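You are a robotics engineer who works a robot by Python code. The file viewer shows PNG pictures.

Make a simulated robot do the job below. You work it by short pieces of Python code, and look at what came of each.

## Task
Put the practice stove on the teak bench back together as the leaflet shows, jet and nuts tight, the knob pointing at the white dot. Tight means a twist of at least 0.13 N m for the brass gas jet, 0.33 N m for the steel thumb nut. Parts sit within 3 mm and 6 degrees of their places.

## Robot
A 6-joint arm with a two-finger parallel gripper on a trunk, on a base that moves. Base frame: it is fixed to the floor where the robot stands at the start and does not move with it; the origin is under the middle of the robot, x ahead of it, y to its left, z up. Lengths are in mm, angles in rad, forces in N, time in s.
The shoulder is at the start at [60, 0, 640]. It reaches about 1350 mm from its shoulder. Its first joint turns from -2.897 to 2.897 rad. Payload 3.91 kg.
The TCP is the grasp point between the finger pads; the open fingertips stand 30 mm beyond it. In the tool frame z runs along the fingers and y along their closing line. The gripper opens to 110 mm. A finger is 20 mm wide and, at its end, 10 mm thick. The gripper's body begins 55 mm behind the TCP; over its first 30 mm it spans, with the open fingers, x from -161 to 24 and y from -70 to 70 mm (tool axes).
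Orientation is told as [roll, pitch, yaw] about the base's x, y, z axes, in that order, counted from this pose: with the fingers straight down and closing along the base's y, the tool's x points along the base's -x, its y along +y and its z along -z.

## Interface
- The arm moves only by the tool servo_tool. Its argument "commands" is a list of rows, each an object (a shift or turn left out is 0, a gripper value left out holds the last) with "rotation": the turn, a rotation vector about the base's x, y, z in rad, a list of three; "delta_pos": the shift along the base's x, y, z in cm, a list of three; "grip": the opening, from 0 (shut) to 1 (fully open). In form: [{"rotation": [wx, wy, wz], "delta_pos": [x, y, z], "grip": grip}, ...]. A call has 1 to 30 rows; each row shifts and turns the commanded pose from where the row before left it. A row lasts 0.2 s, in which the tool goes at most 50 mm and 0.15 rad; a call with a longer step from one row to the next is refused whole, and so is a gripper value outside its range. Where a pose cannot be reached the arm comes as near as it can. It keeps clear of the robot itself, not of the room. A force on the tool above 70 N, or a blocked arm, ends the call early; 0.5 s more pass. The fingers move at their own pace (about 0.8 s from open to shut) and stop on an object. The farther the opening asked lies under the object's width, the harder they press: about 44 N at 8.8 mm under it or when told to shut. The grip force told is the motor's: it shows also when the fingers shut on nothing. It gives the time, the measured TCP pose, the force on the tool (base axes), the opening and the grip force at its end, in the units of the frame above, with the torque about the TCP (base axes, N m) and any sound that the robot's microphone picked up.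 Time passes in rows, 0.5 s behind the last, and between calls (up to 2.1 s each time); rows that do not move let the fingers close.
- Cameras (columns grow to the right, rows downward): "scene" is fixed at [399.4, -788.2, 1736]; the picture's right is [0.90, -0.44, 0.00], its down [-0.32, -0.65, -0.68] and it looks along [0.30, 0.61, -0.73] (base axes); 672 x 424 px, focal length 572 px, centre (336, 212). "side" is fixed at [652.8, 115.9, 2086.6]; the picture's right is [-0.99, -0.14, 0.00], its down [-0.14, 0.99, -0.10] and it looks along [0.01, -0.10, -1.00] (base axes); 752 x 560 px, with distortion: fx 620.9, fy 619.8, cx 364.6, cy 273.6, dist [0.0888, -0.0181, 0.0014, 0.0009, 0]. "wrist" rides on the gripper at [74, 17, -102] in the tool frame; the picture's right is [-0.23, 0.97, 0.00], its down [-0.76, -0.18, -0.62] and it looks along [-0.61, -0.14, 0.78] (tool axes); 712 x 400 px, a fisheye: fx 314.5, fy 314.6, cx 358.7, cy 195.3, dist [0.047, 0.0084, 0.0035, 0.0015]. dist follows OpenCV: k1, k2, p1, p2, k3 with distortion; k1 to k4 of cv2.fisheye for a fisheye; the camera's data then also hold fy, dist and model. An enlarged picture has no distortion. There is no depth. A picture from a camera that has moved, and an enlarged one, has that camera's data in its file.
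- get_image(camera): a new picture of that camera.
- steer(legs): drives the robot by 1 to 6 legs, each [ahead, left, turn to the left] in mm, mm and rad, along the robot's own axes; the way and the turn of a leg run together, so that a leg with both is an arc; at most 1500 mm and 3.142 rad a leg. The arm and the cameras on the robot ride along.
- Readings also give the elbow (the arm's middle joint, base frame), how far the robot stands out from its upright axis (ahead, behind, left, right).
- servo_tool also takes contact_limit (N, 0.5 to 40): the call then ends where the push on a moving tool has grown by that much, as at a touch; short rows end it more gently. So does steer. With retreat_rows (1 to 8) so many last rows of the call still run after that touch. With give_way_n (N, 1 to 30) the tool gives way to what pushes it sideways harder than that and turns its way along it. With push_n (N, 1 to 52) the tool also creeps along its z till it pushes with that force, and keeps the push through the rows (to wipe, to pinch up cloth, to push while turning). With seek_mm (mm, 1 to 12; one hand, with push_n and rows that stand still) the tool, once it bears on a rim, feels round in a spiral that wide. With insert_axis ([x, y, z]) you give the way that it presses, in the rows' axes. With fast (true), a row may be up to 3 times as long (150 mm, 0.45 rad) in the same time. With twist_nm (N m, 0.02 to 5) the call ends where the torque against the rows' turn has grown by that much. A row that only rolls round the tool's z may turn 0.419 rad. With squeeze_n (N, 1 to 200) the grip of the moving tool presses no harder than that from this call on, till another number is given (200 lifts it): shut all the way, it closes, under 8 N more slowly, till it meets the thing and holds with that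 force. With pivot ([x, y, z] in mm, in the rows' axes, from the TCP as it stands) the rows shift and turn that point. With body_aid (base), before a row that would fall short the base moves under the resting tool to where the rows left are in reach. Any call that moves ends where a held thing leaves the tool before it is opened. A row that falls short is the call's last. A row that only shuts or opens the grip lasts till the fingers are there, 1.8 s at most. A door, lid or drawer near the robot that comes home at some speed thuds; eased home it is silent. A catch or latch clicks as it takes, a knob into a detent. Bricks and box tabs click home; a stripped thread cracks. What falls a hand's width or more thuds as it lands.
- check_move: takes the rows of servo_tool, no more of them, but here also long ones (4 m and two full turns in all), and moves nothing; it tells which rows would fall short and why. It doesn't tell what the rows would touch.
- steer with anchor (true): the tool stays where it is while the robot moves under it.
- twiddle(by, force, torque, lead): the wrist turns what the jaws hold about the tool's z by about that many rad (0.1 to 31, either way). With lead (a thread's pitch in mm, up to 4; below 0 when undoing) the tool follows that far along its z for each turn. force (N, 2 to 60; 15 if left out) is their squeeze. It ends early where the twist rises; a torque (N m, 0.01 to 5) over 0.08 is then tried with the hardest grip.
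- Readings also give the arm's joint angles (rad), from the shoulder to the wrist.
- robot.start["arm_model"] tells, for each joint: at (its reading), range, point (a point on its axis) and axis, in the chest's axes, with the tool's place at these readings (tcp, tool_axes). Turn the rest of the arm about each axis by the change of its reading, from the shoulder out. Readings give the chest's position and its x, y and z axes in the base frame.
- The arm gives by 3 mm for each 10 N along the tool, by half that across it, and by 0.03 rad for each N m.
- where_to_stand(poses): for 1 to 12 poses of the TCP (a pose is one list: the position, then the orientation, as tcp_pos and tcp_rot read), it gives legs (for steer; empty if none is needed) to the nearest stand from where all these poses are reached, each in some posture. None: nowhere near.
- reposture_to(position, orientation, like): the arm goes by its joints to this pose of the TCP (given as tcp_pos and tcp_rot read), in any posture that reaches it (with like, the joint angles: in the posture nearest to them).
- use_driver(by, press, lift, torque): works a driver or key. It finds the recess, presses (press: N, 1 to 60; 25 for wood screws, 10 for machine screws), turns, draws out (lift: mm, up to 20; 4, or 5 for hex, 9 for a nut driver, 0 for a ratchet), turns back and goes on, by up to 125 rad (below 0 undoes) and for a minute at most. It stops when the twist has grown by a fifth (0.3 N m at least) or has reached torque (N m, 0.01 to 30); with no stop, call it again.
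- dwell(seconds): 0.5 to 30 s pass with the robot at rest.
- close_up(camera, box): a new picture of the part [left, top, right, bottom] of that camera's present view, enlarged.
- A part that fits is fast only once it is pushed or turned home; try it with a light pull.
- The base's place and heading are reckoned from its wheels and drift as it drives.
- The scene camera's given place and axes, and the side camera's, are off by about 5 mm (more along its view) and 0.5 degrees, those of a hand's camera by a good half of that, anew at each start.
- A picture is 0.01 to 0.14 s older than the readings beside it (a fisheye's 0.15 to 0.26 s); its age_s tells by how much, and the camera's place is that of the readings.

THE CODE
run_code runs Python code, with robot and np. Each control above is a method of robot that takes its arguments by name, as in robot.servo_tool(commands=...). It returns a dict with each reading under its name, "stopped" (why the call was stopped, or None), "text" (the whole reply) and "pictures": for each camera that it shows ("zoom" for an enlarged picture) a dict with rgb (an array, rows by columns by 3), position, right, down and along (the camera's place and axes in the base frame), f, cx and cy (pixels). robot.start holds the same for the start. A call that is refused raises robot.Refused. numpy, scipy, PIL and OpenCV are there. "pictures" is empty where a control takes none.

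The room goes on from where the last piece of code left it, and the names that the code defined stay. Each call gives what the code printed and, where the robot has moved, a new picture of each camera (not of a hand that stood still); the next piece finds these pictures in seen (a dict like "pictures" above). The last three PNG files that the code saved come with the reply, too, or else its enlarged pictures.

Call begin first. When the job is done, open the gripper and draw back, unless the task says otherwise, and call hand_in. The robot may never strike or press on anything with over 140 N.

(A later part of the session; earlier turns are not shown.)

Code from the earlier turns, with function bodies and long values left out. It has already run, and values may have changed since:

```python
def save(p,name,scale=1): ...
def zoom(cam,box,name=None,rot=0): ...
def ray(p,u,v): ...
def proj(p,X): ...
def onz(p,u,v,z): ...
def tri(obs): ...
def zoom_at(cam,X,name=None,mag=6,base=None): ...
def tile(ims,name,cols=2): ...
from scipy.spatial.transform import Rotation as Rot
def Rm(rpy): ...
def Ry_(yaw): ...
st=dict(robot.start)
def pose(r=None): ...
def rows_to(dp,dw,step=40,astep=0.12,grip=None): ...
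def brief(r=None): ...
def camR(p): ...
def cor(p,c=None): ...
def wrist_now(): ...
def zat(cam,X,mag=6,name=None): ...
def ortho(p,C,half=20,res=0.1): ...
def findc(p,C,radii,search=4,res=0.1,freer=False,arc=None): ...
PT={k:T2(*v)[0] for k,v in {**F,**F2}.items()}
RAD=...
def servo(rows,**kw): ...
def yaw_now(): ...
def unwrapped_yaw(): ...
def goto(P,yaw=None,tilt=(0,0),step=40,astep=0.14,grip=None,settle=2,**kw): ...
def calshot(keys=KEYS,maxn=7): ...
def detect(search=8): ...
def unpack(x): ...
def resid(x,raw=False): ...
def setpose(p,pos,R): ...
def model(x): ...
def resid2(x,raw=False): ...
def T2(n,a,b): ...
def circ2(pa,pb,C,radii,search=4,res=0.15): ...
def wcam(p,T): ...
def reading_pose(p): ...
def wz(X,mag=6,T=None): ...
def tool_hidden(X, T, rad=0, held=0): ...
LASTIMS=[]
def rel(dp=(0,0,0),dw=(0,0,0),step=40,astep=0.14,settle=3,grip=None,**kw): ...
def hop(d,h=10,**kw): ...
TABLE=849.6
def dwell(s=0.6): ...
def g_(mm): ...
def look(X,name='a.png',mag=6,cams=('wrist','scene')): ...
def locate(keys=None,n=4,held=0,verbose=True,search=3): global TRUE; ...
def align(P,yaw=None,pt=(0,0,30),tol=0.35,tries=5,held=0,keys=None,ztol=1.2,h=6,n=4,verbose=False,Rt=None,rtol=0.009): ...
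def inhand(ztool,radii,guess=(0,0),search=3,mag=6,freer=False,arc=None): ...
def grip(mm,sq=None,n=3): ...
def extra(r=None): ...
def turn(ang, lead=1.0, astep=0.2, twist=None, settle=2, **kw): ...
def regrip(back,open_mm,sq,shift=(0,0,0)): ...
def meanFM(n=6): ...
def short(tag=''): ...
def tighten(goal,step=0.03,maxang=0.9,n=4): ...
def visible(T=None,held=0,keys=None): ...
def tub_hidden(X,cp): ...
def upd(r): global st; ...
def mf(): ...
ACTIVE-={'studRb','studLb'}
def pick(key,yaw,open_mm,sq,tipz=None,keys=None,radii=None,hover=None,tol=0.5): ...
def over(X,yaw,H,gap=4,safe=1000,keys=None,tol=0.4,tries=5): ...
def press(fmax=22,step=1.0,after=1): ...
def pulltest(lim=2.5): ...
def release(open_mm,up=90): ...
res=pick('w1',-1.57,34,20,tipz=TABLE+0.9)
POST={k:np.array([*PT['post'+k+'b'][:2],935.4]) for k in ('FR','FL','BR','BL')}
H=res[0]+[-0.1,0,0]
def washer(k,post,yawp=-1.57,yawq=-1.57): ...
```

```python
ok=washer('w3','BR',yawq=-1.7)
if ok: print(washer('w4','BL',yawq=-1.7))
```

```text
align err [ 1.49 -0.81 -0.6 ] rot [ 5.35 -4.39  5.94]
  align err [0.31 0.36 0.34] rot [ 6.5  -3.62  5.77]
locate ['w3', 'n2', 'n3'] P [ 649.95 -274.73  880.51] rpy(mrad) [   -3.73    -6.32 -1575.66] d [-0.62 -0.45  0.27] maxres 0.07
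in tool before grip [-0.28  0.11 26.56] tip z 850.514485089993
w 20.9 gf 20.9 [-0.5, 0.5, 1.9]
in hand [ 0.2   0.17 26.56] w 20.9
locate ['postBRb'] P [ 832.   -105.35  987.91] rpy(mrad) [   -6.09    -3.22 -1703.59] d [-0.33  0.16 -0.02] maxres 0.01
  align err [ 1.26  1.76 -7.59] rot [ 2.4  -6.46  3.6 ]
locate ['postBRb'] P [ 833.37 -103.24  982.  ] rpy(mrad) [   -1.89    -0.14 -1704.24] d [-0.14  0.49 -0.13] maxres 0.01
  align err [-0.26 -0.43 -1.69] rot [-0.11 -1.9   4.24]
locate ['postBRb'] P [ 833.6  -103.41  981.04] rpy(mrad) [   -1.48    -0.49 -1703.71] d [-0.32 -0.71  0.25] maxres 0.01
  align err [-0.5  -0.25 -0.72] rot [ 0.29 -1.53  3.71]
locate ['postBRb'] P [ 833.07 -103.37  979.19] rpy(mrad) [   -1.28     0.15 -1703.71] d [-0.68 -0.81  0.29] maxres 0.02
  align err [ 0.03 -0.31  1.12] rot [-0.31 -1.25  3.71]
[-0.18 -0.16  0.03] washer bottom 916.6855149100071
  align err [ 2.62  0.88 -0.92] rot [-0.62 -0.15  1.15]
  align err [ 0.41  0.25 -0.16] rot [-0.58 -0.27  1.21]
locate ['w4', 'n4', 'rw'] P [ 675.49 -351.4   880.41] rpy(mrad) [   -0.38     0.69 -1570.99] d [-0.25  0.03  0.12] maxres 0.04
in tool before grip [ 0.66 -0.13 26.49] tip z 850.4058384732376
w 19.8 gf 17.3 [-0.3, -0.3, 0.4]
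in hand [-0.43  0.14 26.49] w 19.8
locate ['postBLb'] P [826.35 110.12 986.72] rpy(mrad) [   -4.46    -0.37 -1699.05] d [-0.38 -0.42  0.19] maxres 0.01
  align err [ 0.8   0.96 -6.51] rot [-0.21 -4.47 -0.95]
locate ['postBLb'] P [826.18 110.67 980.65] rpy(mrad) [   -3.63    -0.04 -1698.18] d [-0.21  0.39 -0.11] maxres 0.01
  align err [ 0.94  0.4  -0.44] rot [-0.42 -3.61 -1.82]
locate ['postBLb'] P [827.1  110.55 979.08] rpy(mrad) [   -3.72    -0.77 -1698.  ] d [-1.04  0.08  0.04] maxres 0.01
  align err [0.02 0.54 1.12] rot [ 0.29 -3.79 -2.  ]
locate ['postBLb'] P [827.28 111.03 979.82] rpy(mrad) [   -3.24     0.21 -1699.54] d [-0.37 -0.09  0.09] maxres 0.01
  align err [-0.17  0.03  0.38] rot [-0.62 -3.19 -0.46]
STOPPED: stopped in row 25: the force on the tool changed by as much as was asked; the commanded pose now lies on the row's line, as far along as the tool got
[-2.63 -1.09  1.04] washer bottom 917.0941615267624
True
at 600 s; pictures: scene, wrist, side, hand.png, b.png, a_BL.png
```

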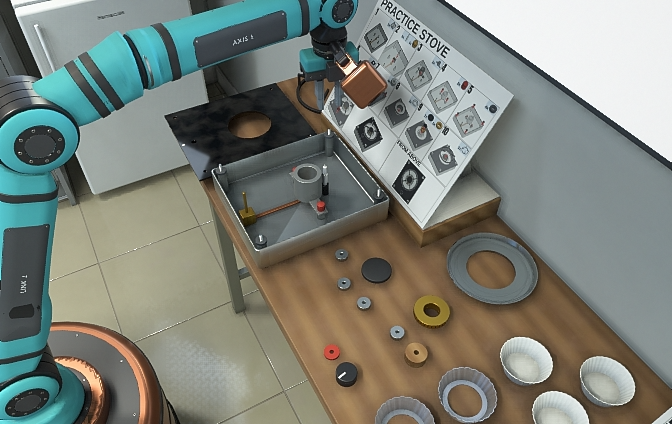

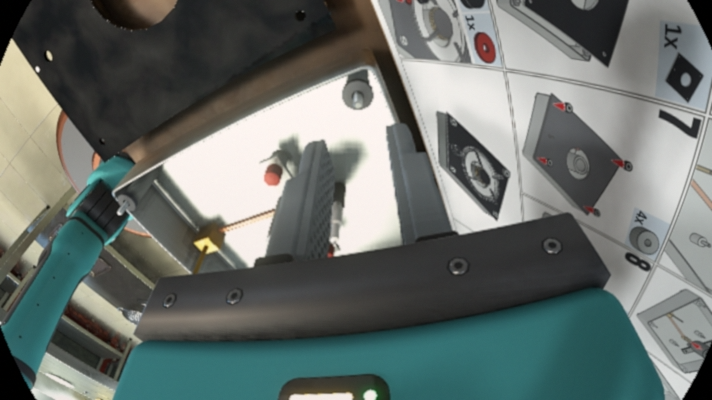

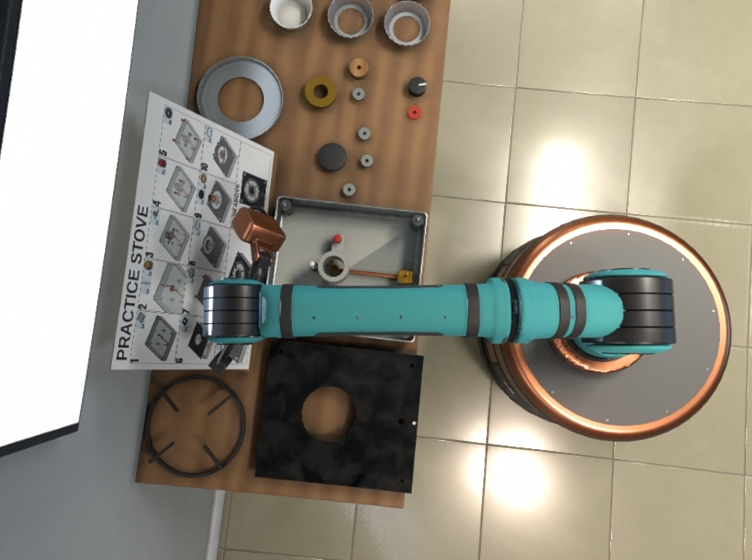

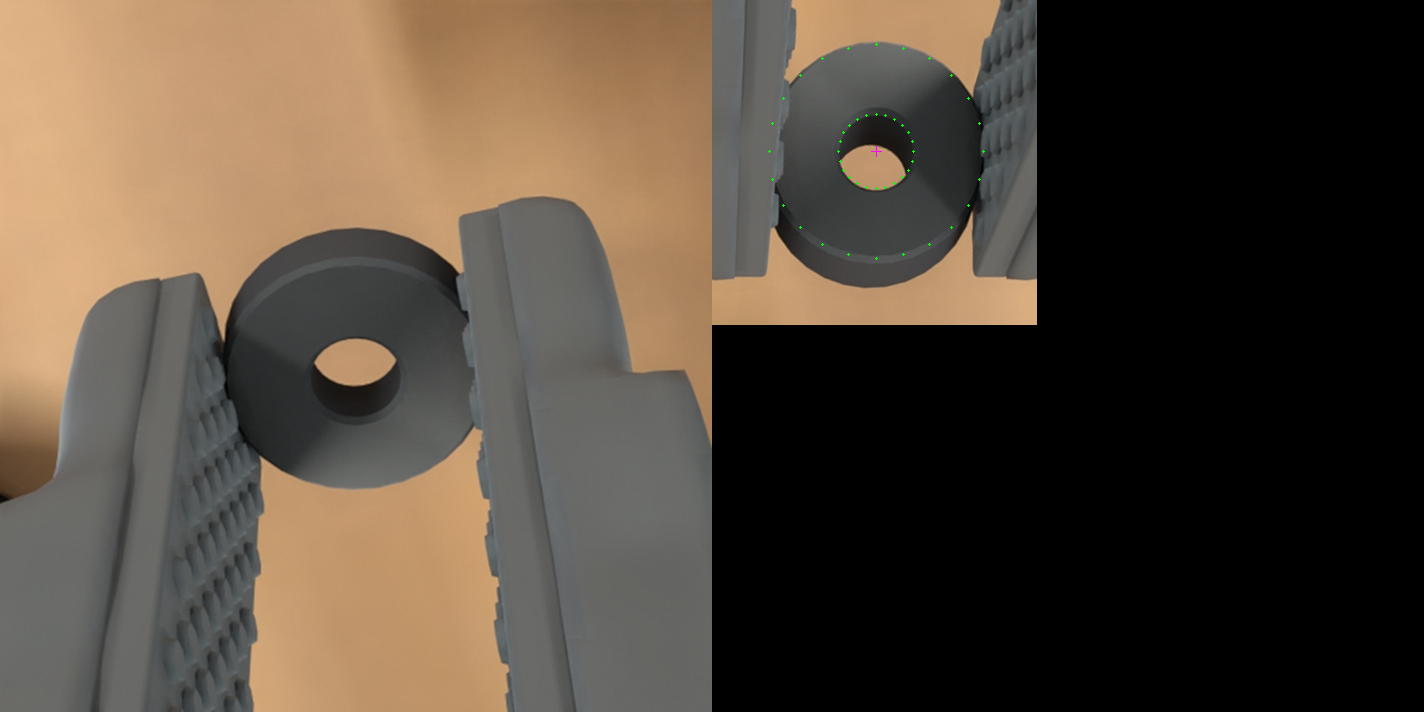

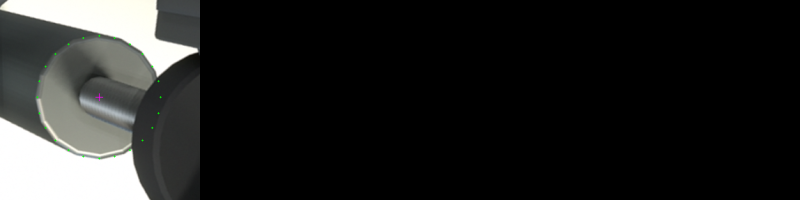

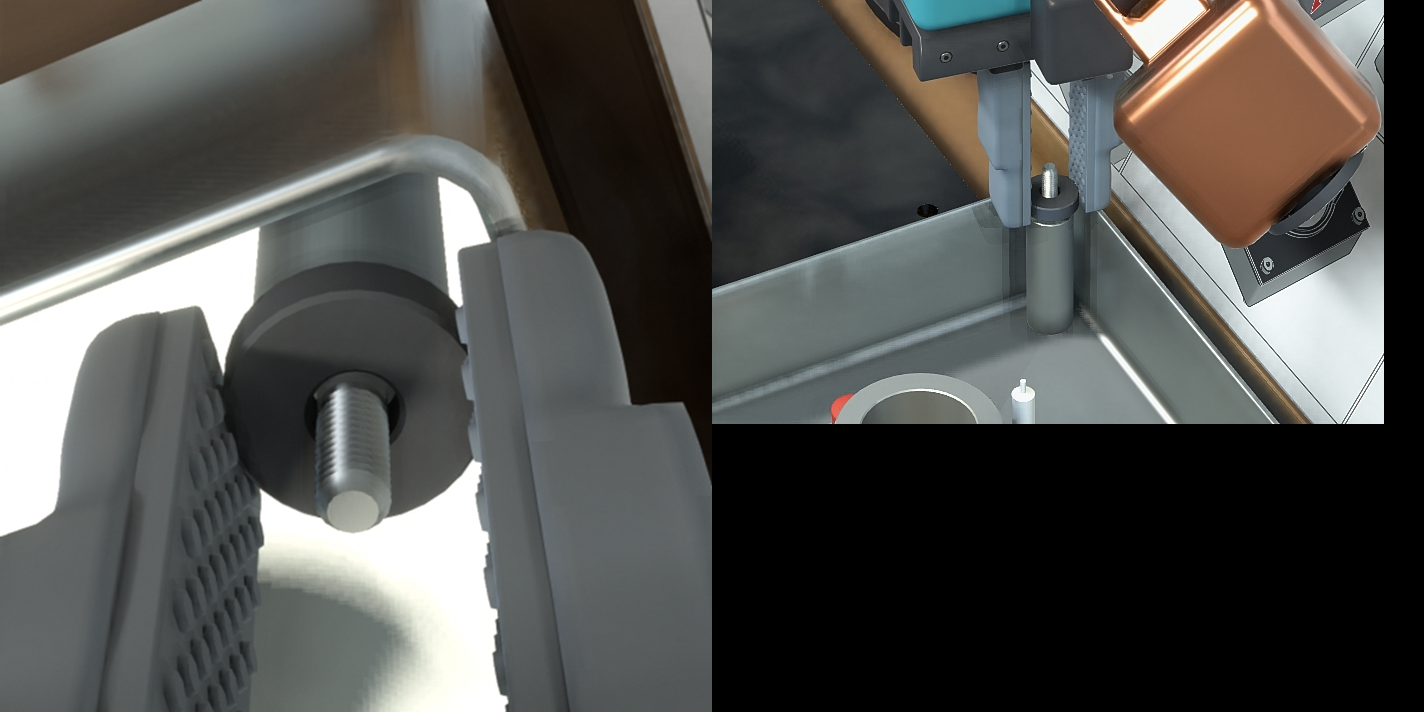

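```python
goto([760,150,1040],-1.7); goto([690,330,1030],-1.0); goto([690,366,990],0.037,grip=g_(92))
dwell(); ims=[]
for k in POST:
    C0=np.array([*POST[k][:2],919]); pa=zat('side',C0); pb=zat('scene',C0)
    X,rs,e,im=circ2(pa,pb,C0,[10.7],search=2); print(k,X,rs,round(e,2)); ims+=im; PT['wash'+k]=X; RAD['wash'+k]=[10.7]
tile(ims,'b.png',4)
look([696,340,870],'a.png',mag=2.2,cams=('wrist','scene'));
```

```text
FR [ 579.47 -110.18  920.34] [10.88] 0.02
FL [573.46 103.41 920.47] [10.84] 0.24
BR [ 832.97 -103.74  920.16] [10.9] 0.01
BL [827.27 111.09 920.26] [10.81] 0.05
at 606 s; pictures: scene, wrist, side, b.png, a.png
```

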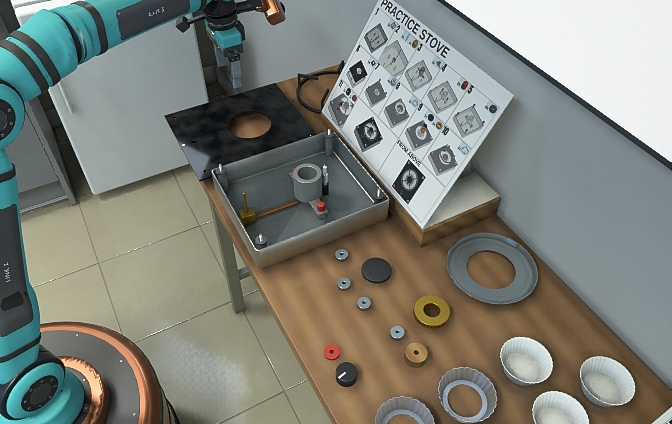

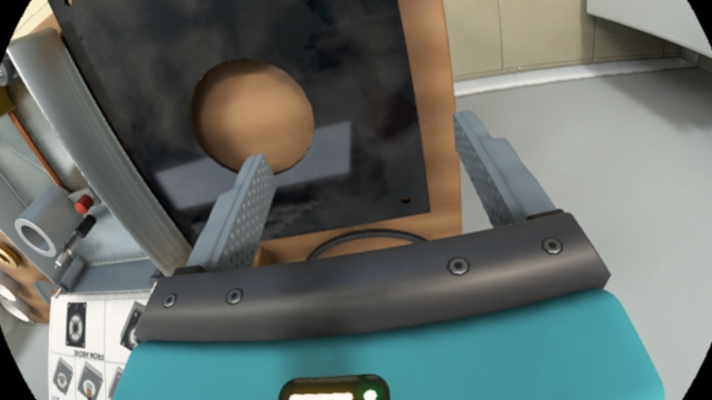

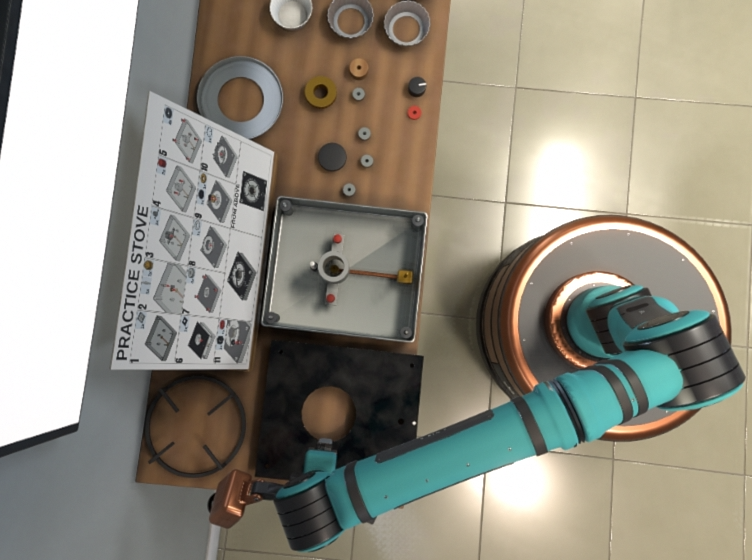

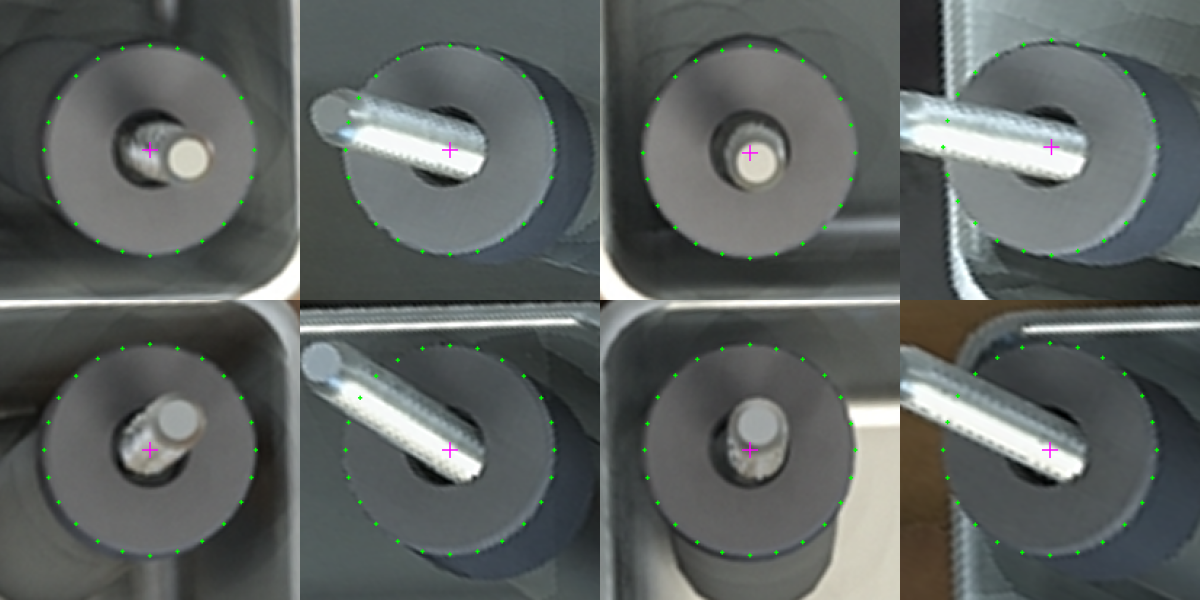

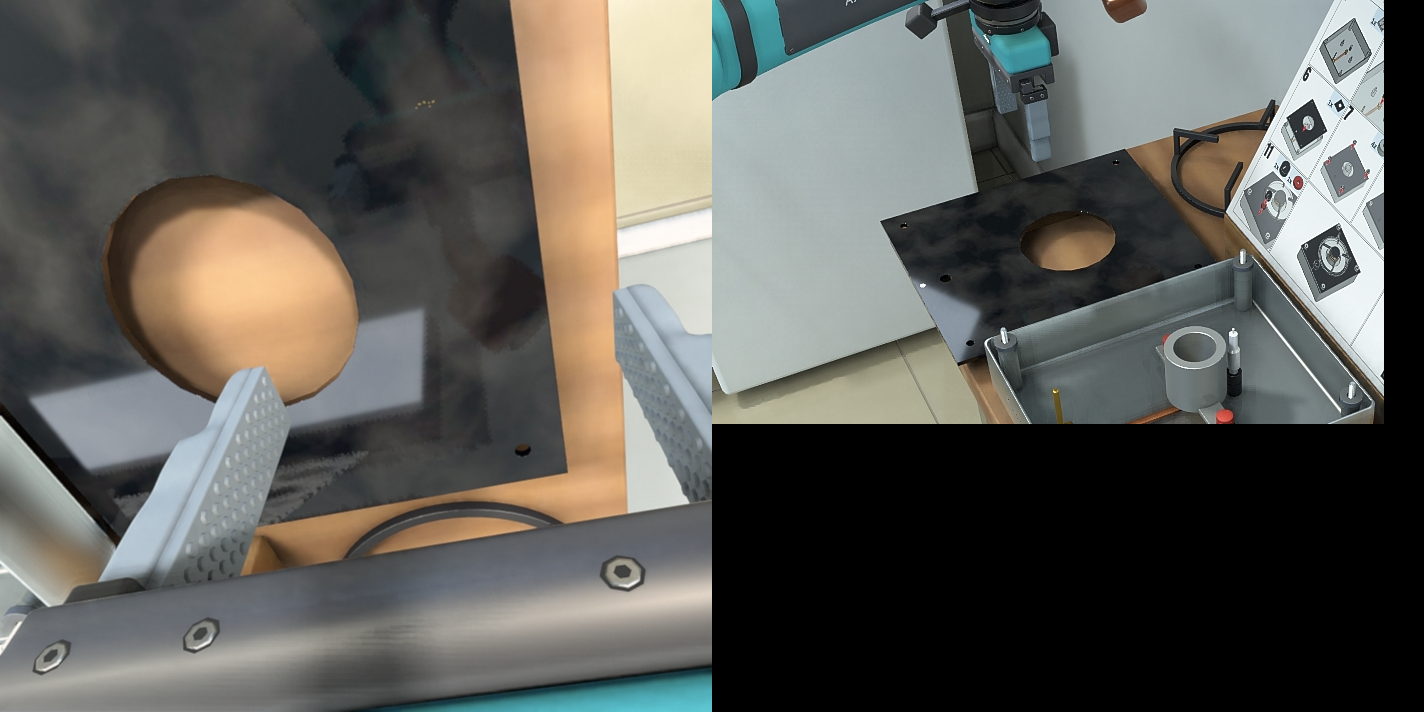

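```python
PA=np.arctan2(*(PT['plateBR']+PT['plateBL']-PT['plateFR']-PT['plateFL'])[[1,0]]); print(PA)
PH=PT['platehole'].copy(); GP=PH+89.3*np.array([-np.sin(PA),np.cos(PA),0])
RAD['platehole']=[51.5];RAD['plateBL']=[4.1];RAD['plateFL']=[4.1]
goto([GP[0],GP[1],920],PA)
T=align([GP[0],GP[1],888],PA,keys=['platehole','plateBL'],tol=0.7,tries=3,verbose=True); tile(LASTIMS,'b.png',4)
z=T[0][2]-30
r=rel((0,0,861.5-z),step=2,contact_limit=3); brief(); dwell(); print(mf())
TP0=locate(['platehole','plateBL'])
look([GP[0],GP[1],875],'a.png',mag=2.5);
```

```text
0.03779082993985449
locate ['platehole', 'plateBL'] P [691.68 367.65 922.96] rpy(mrad) [ 2.54 -0.04 47.24] d [-2.21  1.6   3.12] maxres 0.06
  align err [ 0.89 -1.69 -4.96] rot [-2.54 -0.07 -9.44]
locate ['platehole', 'plateBL'] P [695.29 364.43 916.65] rpy(mrad) [ 3.09  0.43 23.13] d [-0.1   0.89  1.63] maxres 0.14
  align err [-2.7   1.52  1.35] rot [-3.08 -0.52 14.67]
locate ['platehole', 'plateBL'] P [690.68 365.28 915.83] rpy(mrad) [-1.03  5.65 58.86] d [-0.96 -0.65 -0.36] maxres 0.13
  align err [2.06 0.8  2.17] rot [  1.3   -5.6  -21.08]
  align: not within tolerance
t 615.0 p [691.7 365.9 892.1] rot [0.0, 0.002, 0.042] F [0.2, -0.6, -0.2] M [0.01, 0.03, 0.0] w 92.5 gf 0.1 stop None
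[ 0.18 -0.14 -0.05]
locate ['platehole', 'plateBL'] P [693.56 363.02 888.97] rpy(mrad) [ 0.32  1.15 41.46] d [ 2.69 -2.38 -3.1 ] maxres 0.04
at 616 s; pictures: scene, wrist, side, b.png, a.png
```

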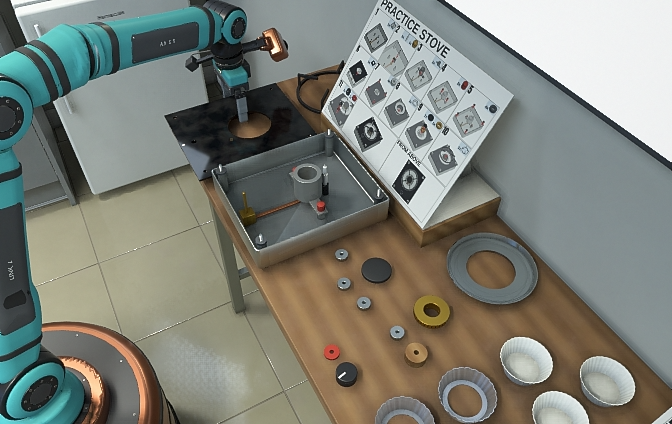

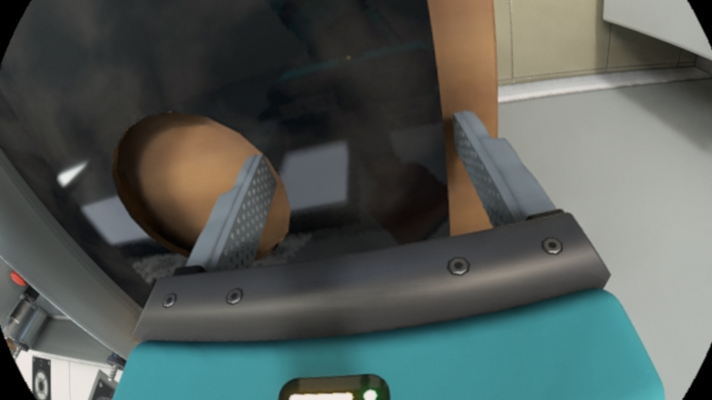

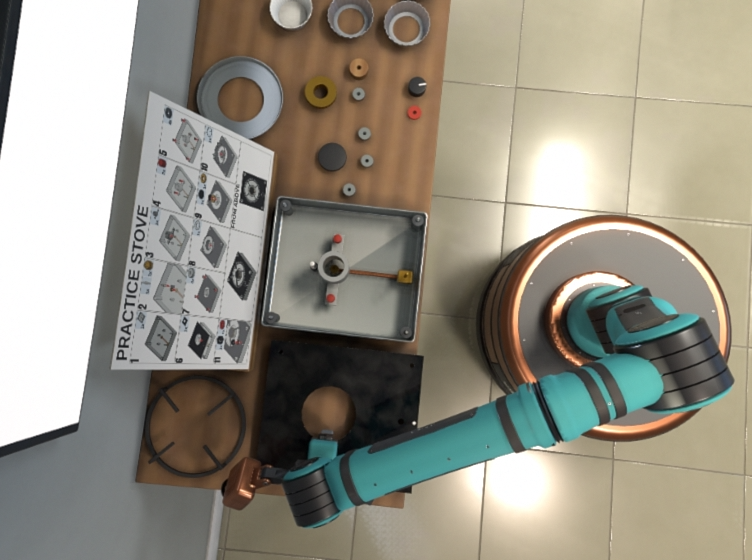

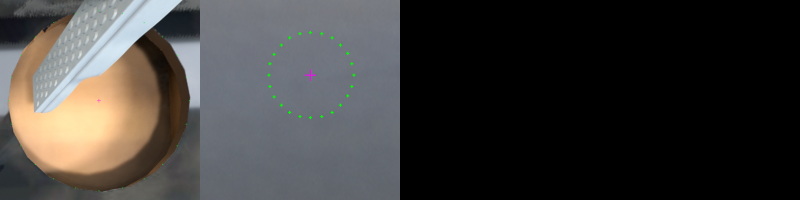

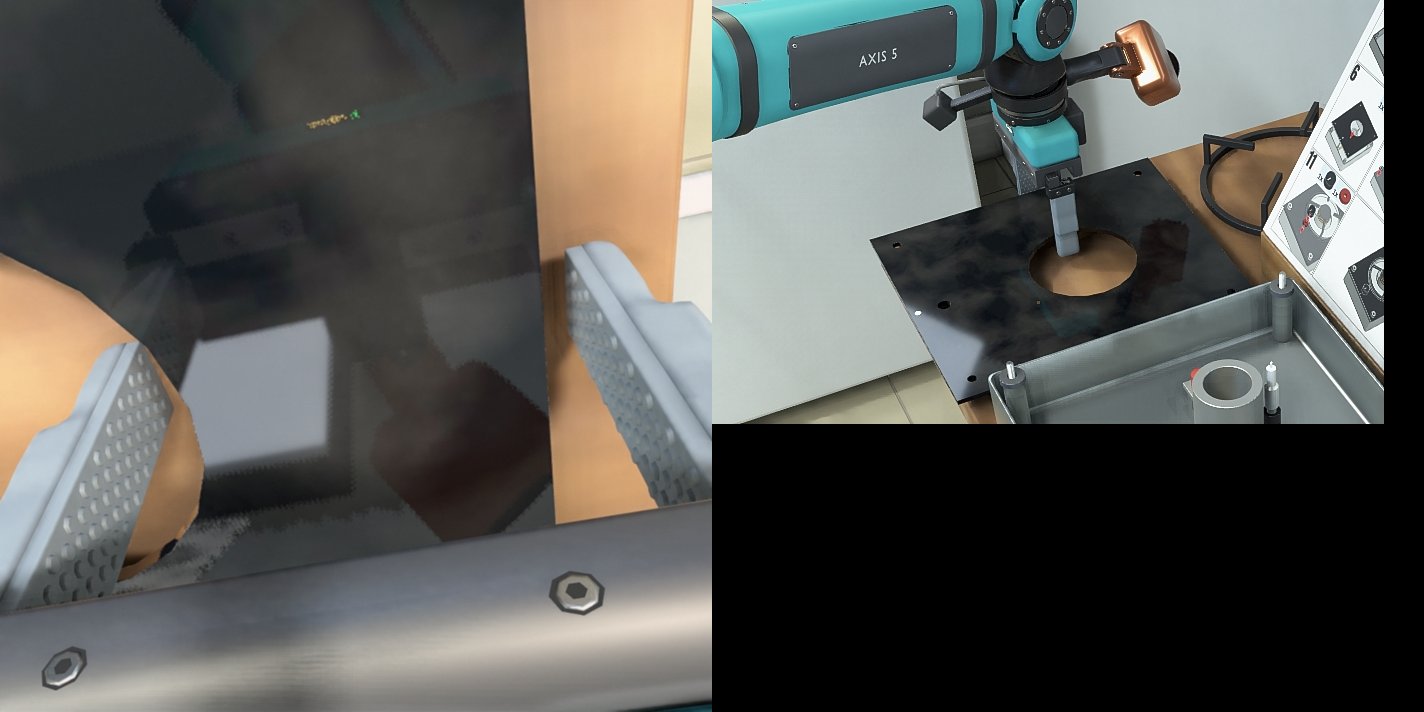

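```python
rel((0.8,0,0),(0,0,-0.003))
servo([{'grip':g_(82)},{}]); servo([{'grip':0.0},{},{},{},{}],squeeze_n=12); brief()
servo([{'grip':0.0},{},{},{},{}],squeeze_n=200); brief(); print(mf())
for i in range(3):
    rel((0,0,2.5),step=0.7); Fm,M=meanFM(2); print(st['tcp_pos'],st['tcp_rot'],Fm,M,st['width'],st['gripper_force'])
PF={k:PT[k].copy() for k in ('plateFR','plateBR','plateFL','plateBL','plateK','dot','platehole')}
RAD.update({'plateFR':[4.1],'plateBR':[4.1],'plateK':[5.7],'dot':[3.0]})
ims=[]
for k in ('plateFR','plateK','dot'):
    C0=PF[k]+[0,0,3]; X,rs,e,im=circ2(zat('side',C0),zat('scene',C0),C0,RAD[k],search=5,res=0.1); print(k,X-PF[k],rs,round(e,2)); ims+=im
tile(ims,'b.png',4)
```

```text
t 619.7 p [692.8 365.4 891.5] rot [0.001, 0.003, 0.037] F [0.4, 2.7, 0.6] M [0.02, -0.08, -0.12] w 76.8 gf 13.4 stop None
t 620.8 p [692.9 365.3 891.5] rot [0.001, 0.003, 0.037] F [-1.2, -0.2, 0.0] M [0.0, 0.01, -0.1] w 76.8 gf 43.3 stop None
[-0.91  1.15 -0.04]
[694.0, 366.3, 890.3] [0.006, 0.001, 0.038] [ 0.1  -0.15 -3.4 ] [0.29 0.15 0.01] 76.8 43.3
[693.2, 367.2, 894.7] [0.013, -0.004, 0.038] [-0.05 -0.25 -6.15] [ 0.52 -0.01  0.01] 76.8 43.5
[692.6, 366.2, 896.2] [0.018, -0.007, 0.038] [-0.7  -0.05 -8.1 ] [ 0.69 -0.11  0.01] 76.8 42.8
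plateFR [ 0.43 -0.22 -0.76] [3.93] 0.0
plateK [0.47 0.04 1.06] [5.63] 0.02
dot [0.55 0.11 0.47] [2.97] 0.19
at 628 s; pictures: scene, wrist, side, b.png
```

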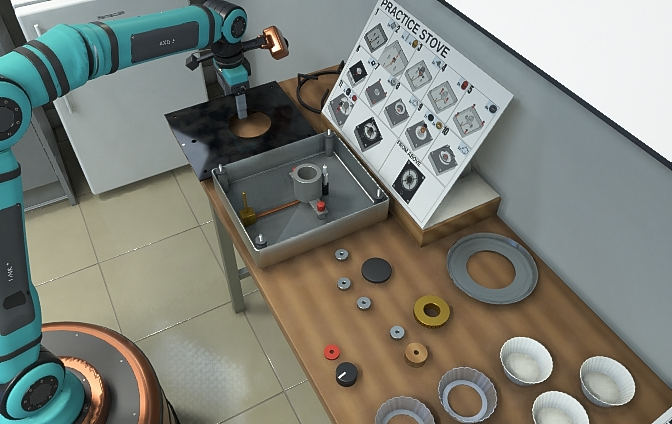

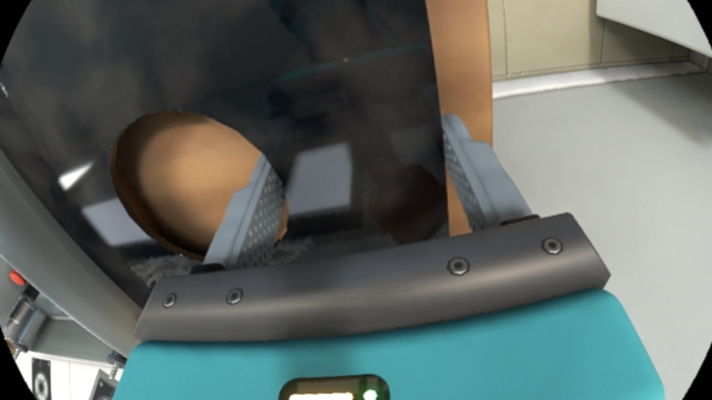

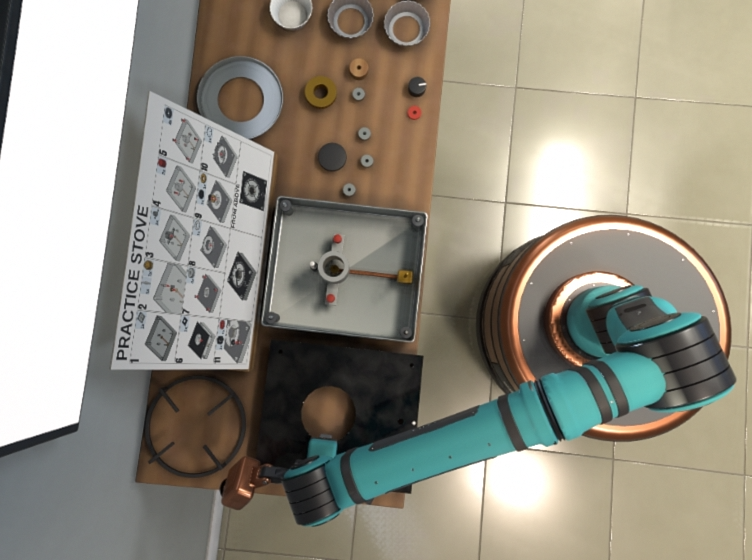

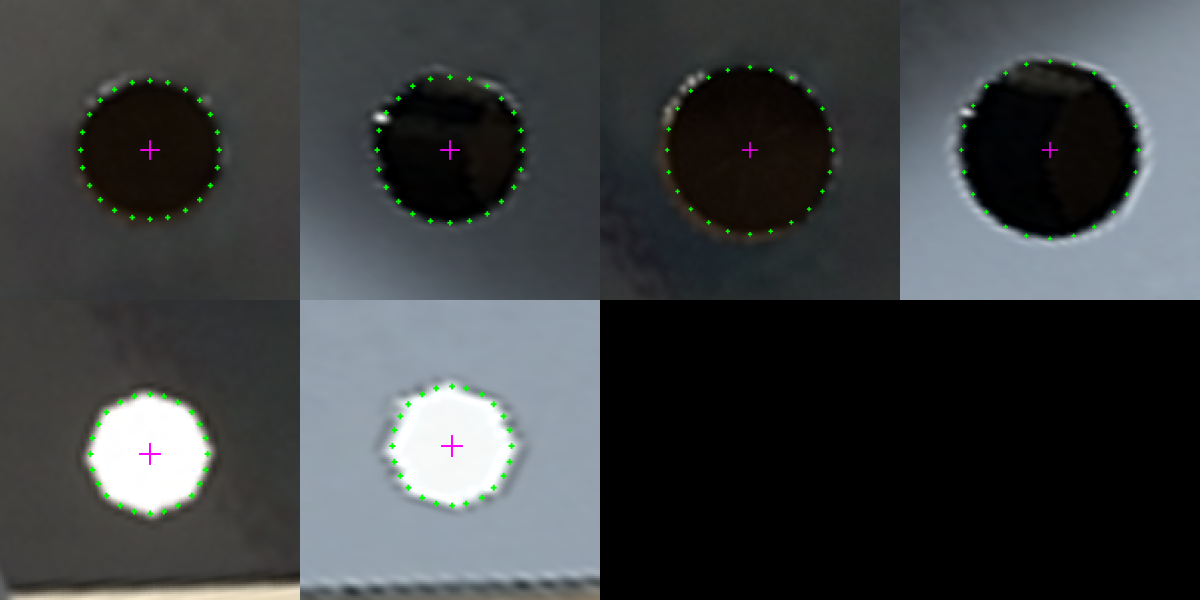

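```python
def platefeat(guess,keys=('plateFR','plateK','dot'),search=5,show='b.png'):
    out={};ims=[]
    for k in keys:
        C0=guess[k]; X,rs,e,im=circ2(zat('side',C0),zat('scene',C0),C0,RAD[k],search=search,res=0.1 if RAD[k][0]<20 else 0.3); out[k]=X; ims+=im; print('  ',k,X,'d',X-C0,rs,round(e,2))
    tile(ims,show,4); return out
rel((0,0,4),(-0.02,0.007,0),step=0.7); Fm,M=meanFM(3); print(st['tcp_pos'],st['tcp_rot'],Fm,M,st['width'])
G={k:PF[k]+[0.5,0,7] for k in PF}
o1=platefeat(G,('plateFR','plateK','platehole'))
dwell(6); Fm,M=meanFM(3); print(st['tcp_pos'],st['tcp_rot'],Fm,M,st['width'])
o2=platefeat(o1,('plateFR','plateK','platehole'))
```

```text
[692.4, 366.3, 901.1] [0.002, 0.002, 0.039] [-0.27  0.33 -8.43] [ 0.74 -0.16  0.  ] 76.8
   plateFR [550.78 163.66 880.47] d [-0.48 -0.59 -2.37] [3.93] 0.0
   plateK [558.01 270.98 881.28] d [-0.44 -0.32 -1.67] [5.62] 0.03
   platehole [695.88 275.86 883.73] d [-0.56 -0.94  1.27] [51.44] 0.21
[692.4, 366.3, 901.1] [0.002, 0.002, 0.039] [-0.03  0.   -7.77] [ 0.73 -0.14  0.01] 76.8
   plateFR [550.84 163.68 879.87] d [ 0.06  0.02 -0.6 ] [3.93] 0.02
   plateK [558.06 271.02 880.77] d [ 0.05  0.04 -0.5 ] [5.62] 0.01
   platehole [695.84 276.05 883.07] d [-0.05  0.19 -0.66] [51.52] 0.31
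at 639 s; pictures: scene, wrist, side, b.png
```

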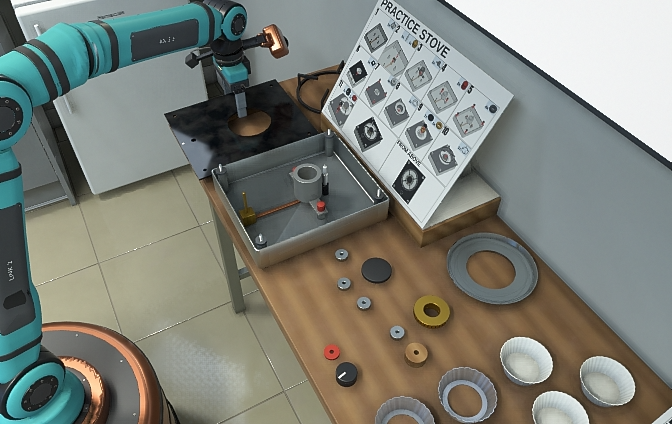

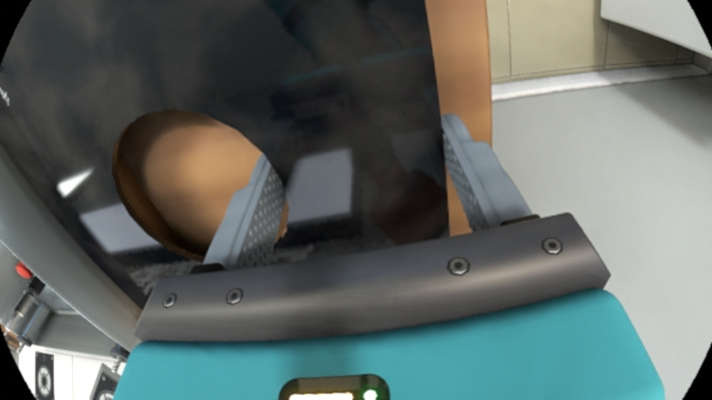

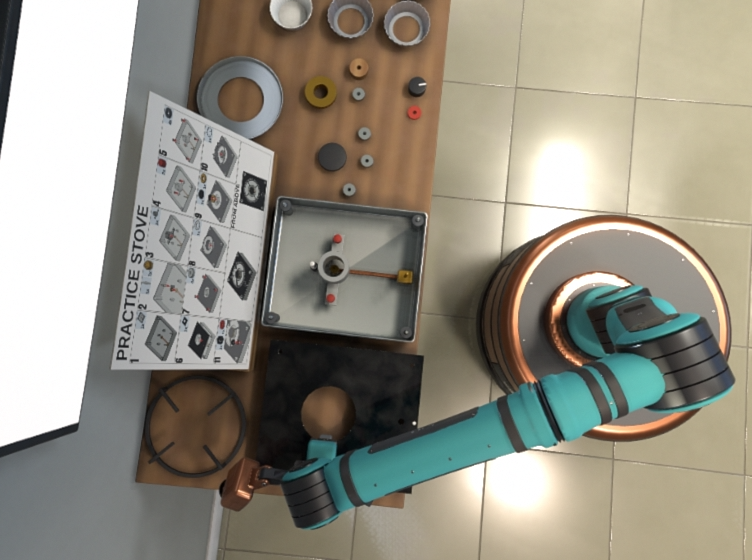

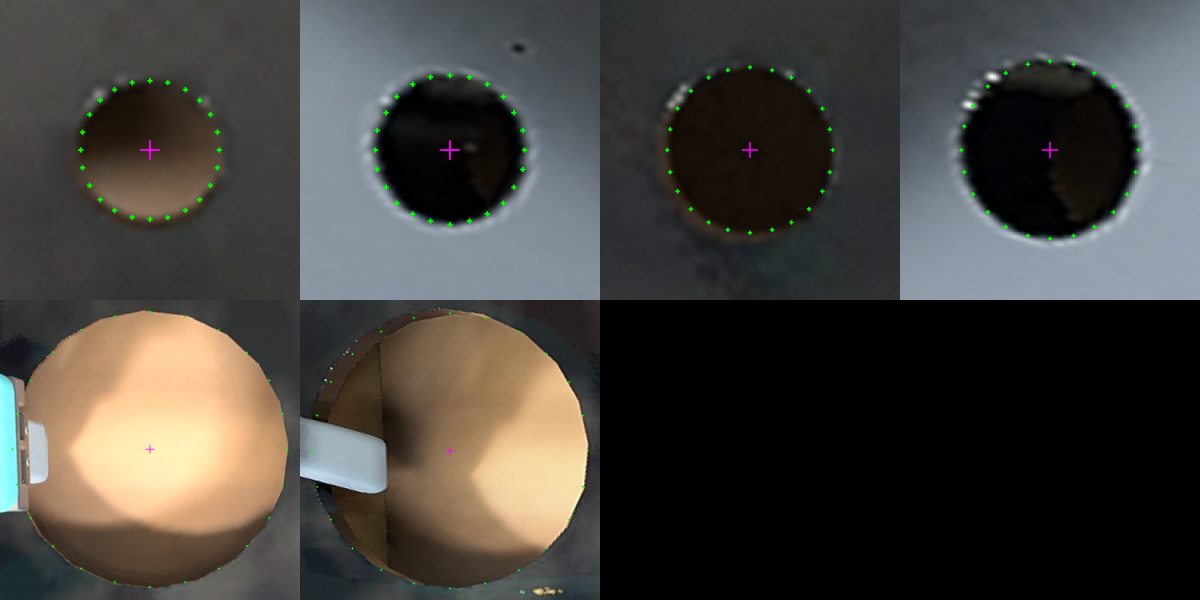

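```python
def smooth(dp,dw=(0,0,0),n=10):
    s=(1-np.cos(np.linspace(0,np.pi,n+1)))/2; ds=np.diff(s)
    return [{'delta_pos':[float(x*d/10) for x in dp],'rotation':[float(x*d) for x in dw]} for d in ds]
def rigid(A,B):
    A=np.array(A);B=np.array(B);ca,cb=A.mean(0),B.mean(0);U,_,Vt=np.linalg.svd((A-ca).T@(B-cb));D=np.diag([1,1,np.linalg.det(Vt.T@U.T)]);R=Vt.T@D@U.T
    return R,cb-R@ca
# plate model in the stove's final place (top face z=0)
PM={'plateFR':POST['FR'],'plateFL':POST['FL'],'plateBR':POST['BR'],'plateBL':POST['BL']}
PM={k:np.array([v[0],v[1],0.]) for k,v in PM.items()}
Rr,tr=rigid([[*PF[k][:2],0] for k in PM],[PM[k] for k in PM])
print('hole pattern fit',[(Rr@np.array([*PF[k][:2],0])+tr-PM[k])[:2] for k in PM])
for k in ('plateK','dot','platehole'): PM[k]=Rr@np.array([*PF[k][:2],0])+tr
print(PM,PT['spindle'])
def plate_move(meas,ztop):
    ks=list(meas); R,t=rigid([meas[k] for k in ks],[PM[k]+[0,0,ztop] for k in ks]); P=pose()[0]
    return R@P+t-P,Rot.from_matrix(R).as_rotvec()
dp,dw=plate_move(o2,964); print(dp,dw)
r=servo(smooth([0,0,dp[2]],dw,7)+smooth([dp[0],dp[1],0],(0,0,0),14)+[{},{},{},{}]); brief(); print(mf())
G={k:PM[k]+[0,0,963] for k in PM}
zat('side',[700,0,960],mag=3.5,name='a.png')
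o3=platefeat(G,('plateFR','plateBR','plateK','dot'),search=6)
```

```text
hole pattern fit [array([-0.15,  0.05]), array([ 0.13, -0.14]), array([ 0.04, -0.02]), array([-0.02,  0.11])]
{'plateFR': array([ 579.27, -111.03,    0.  ]), 'plateFL': array([572.88, 102.99,   0.  ]), 'plateBR': array([ 833.24, -103.58,    0.  ]), 'plateBL': array([827.08, 110.54,   0.  ]), 'plateK': array([587.16,  -3.99,   0.  ]), 'dot': array([561.95,  -4.61,   0.  ]), 'platehole': array([725.2 ,   0.42,   0.  ])} [587.18  -4.07 945.36]
[  30.07 -275.55   80.32] [-0.01  0.02 -0.01]
t 644.3 p [723.3  91.  983.9] rot [-0.025, 0.024, 0.032] F [0.1, 0.3, -8.8] M [0.76, -0.17, -0.04] w 76.8 gf 43.3 stop None
[ 0.11 -0.05 -8.15]
   plateFR [ 579.74 -111.4   970.12] d [ 0.47 -0.37  7.12] [4.24] 0.13
   plateBR [ 833.95 -104.03  968.32] d [ 0.72 -0.45  5.32] [4.32] 0.48
   plateK [587.32  -3.84 967.85] d [0.16 0.15 4.85] [5.84] 0.01
   dot [562.26  -4.95 968.28] d [ 0.3  -0.34  5.28] [2.97] 0.05
at 644 s; pictures: scene, wrist, side, a.png, b.png
```

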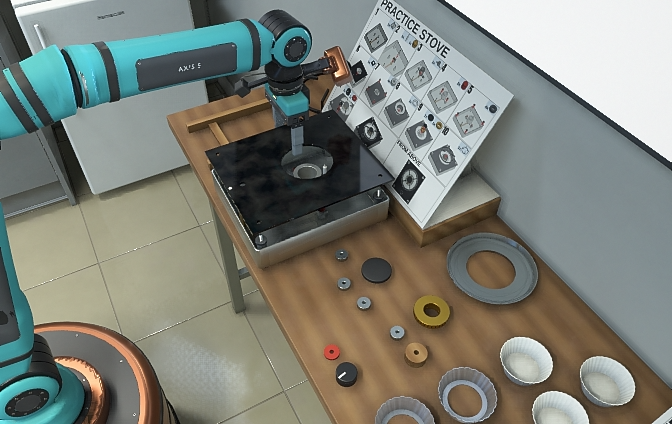

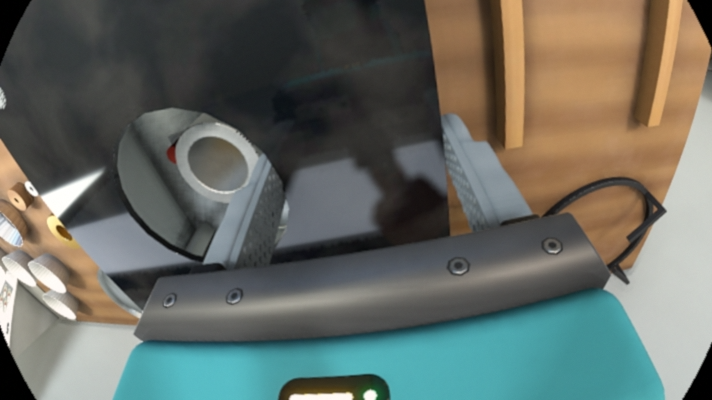

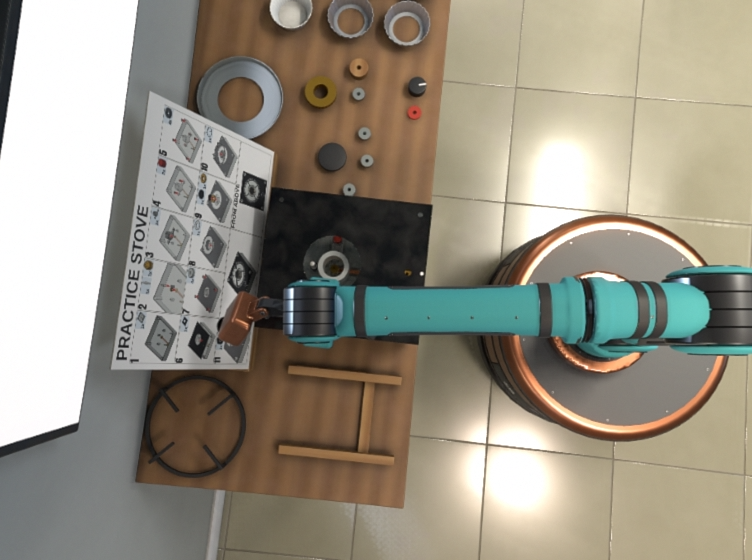

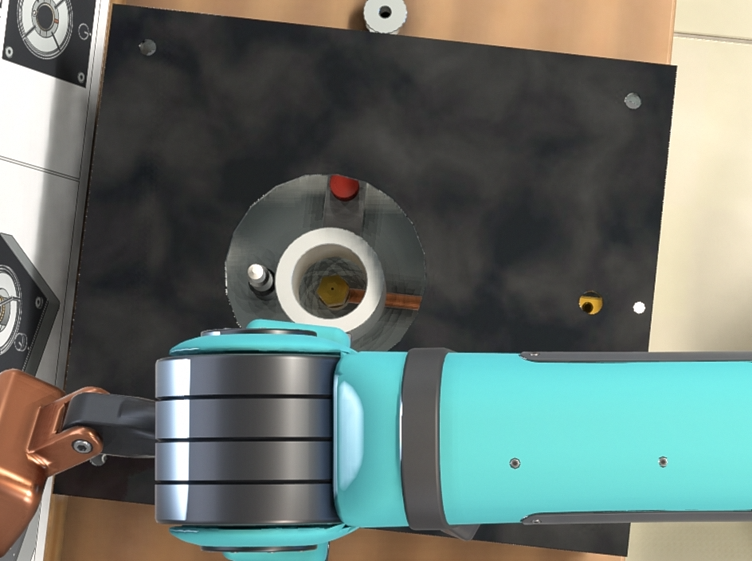

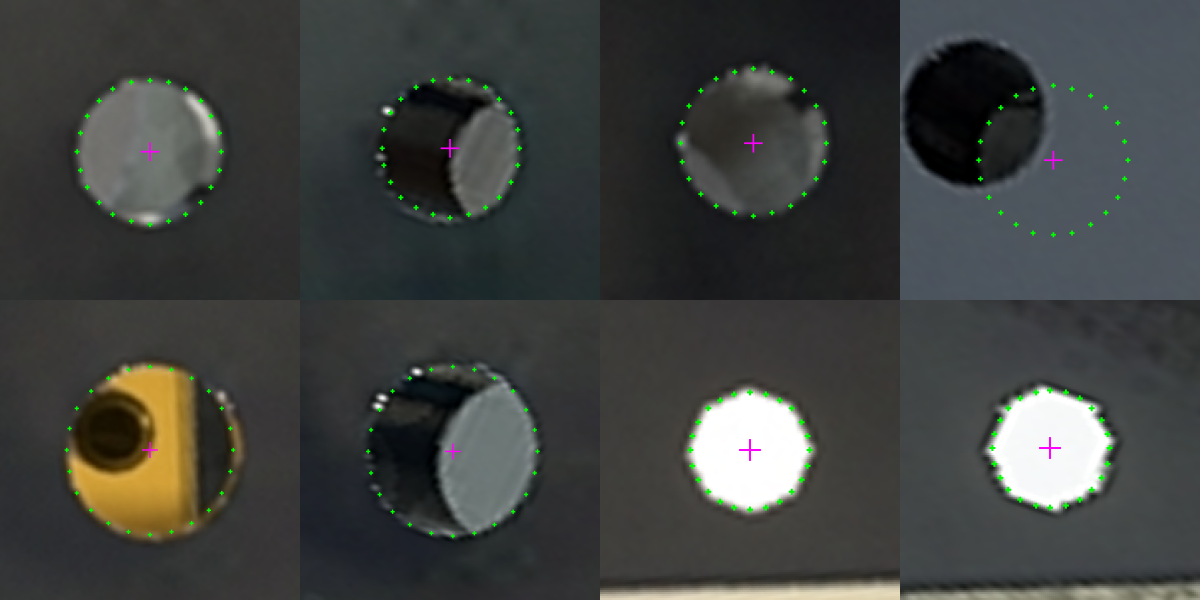

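```python
RAD.update({'plateFR':[4.1],'plateBR':[4.1],'plateK':[5.75]})
G=dict(o3); G['plateBR']=np.array([833.9,-103.2,973.]); G['platehole']=PM['platehole']+[0,0,969.5]
o3=platefeat(G,('plateFR','plateBR','plateK','dot'),search=1.5)
dp,dw=plate_move(o3,954); print(dp,dw*1000)
r=servo(smooth(dp,dw,5)+[{},{},{},{}]); brief(); print(mf())
G={k:PM[k]+[0,0,954] for k in PM}
o4=platefeat(G,('plateFR','plateBR','plateK','dot'),search=2)
dp,dw=plate_move(o4,954); print(dp,dw*1000)
```

```text
plateFR [ 579.76 -111.4   970.08] d [ 0.02  0.01 -0.04] [4.25] 0.11
   plateBR [ 833.6  -103.38  972.85] d [-0.3  -0.18 -0.15] [4.3] 0.06
   plateK [587.3   -3.83 967.84] d [-0.01  0.01 -0.  ] [5.83] 0.0
   dot [562.24  -4.9  968.22] d [-0.02  0.05 -0.06] [2.95] 0.08
[  0.07  -0.34 -13.9 ] [18.91 11.23 -1.53]
t 646.5 p [724.1  90.  971.1] rot [-0.009, 0.035, 0.034] F [-0.8, 0.3, -7.8] M [0.73, -0.16, -0.01] w 76.8 gf 43.6 stop None
[ 0.28  0.14 -7.94]
   plateFR [ 580.23 -111.7   954.46] d [ 0.97 -0.67  0.46] [4.27] 0.01
   plateBR [ 834.2  -103.62  954.3 ] d [ 0.96 -0.04  0.3 ] [4.29] 0.04
   plateK [587.93  -4.14 954.09] d [ 0.77 -0.15  0.09] [5.85] 0.0
   dot [562.85  -5.31 954.84] d [ 0.9  -0.7   0.84] [2.97] 0.07
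[-0.65  0.23 -0.29] [ 0.37 -0.92 -1.82]
at 647 s; pictures: scene, wrist, side, b.png
```

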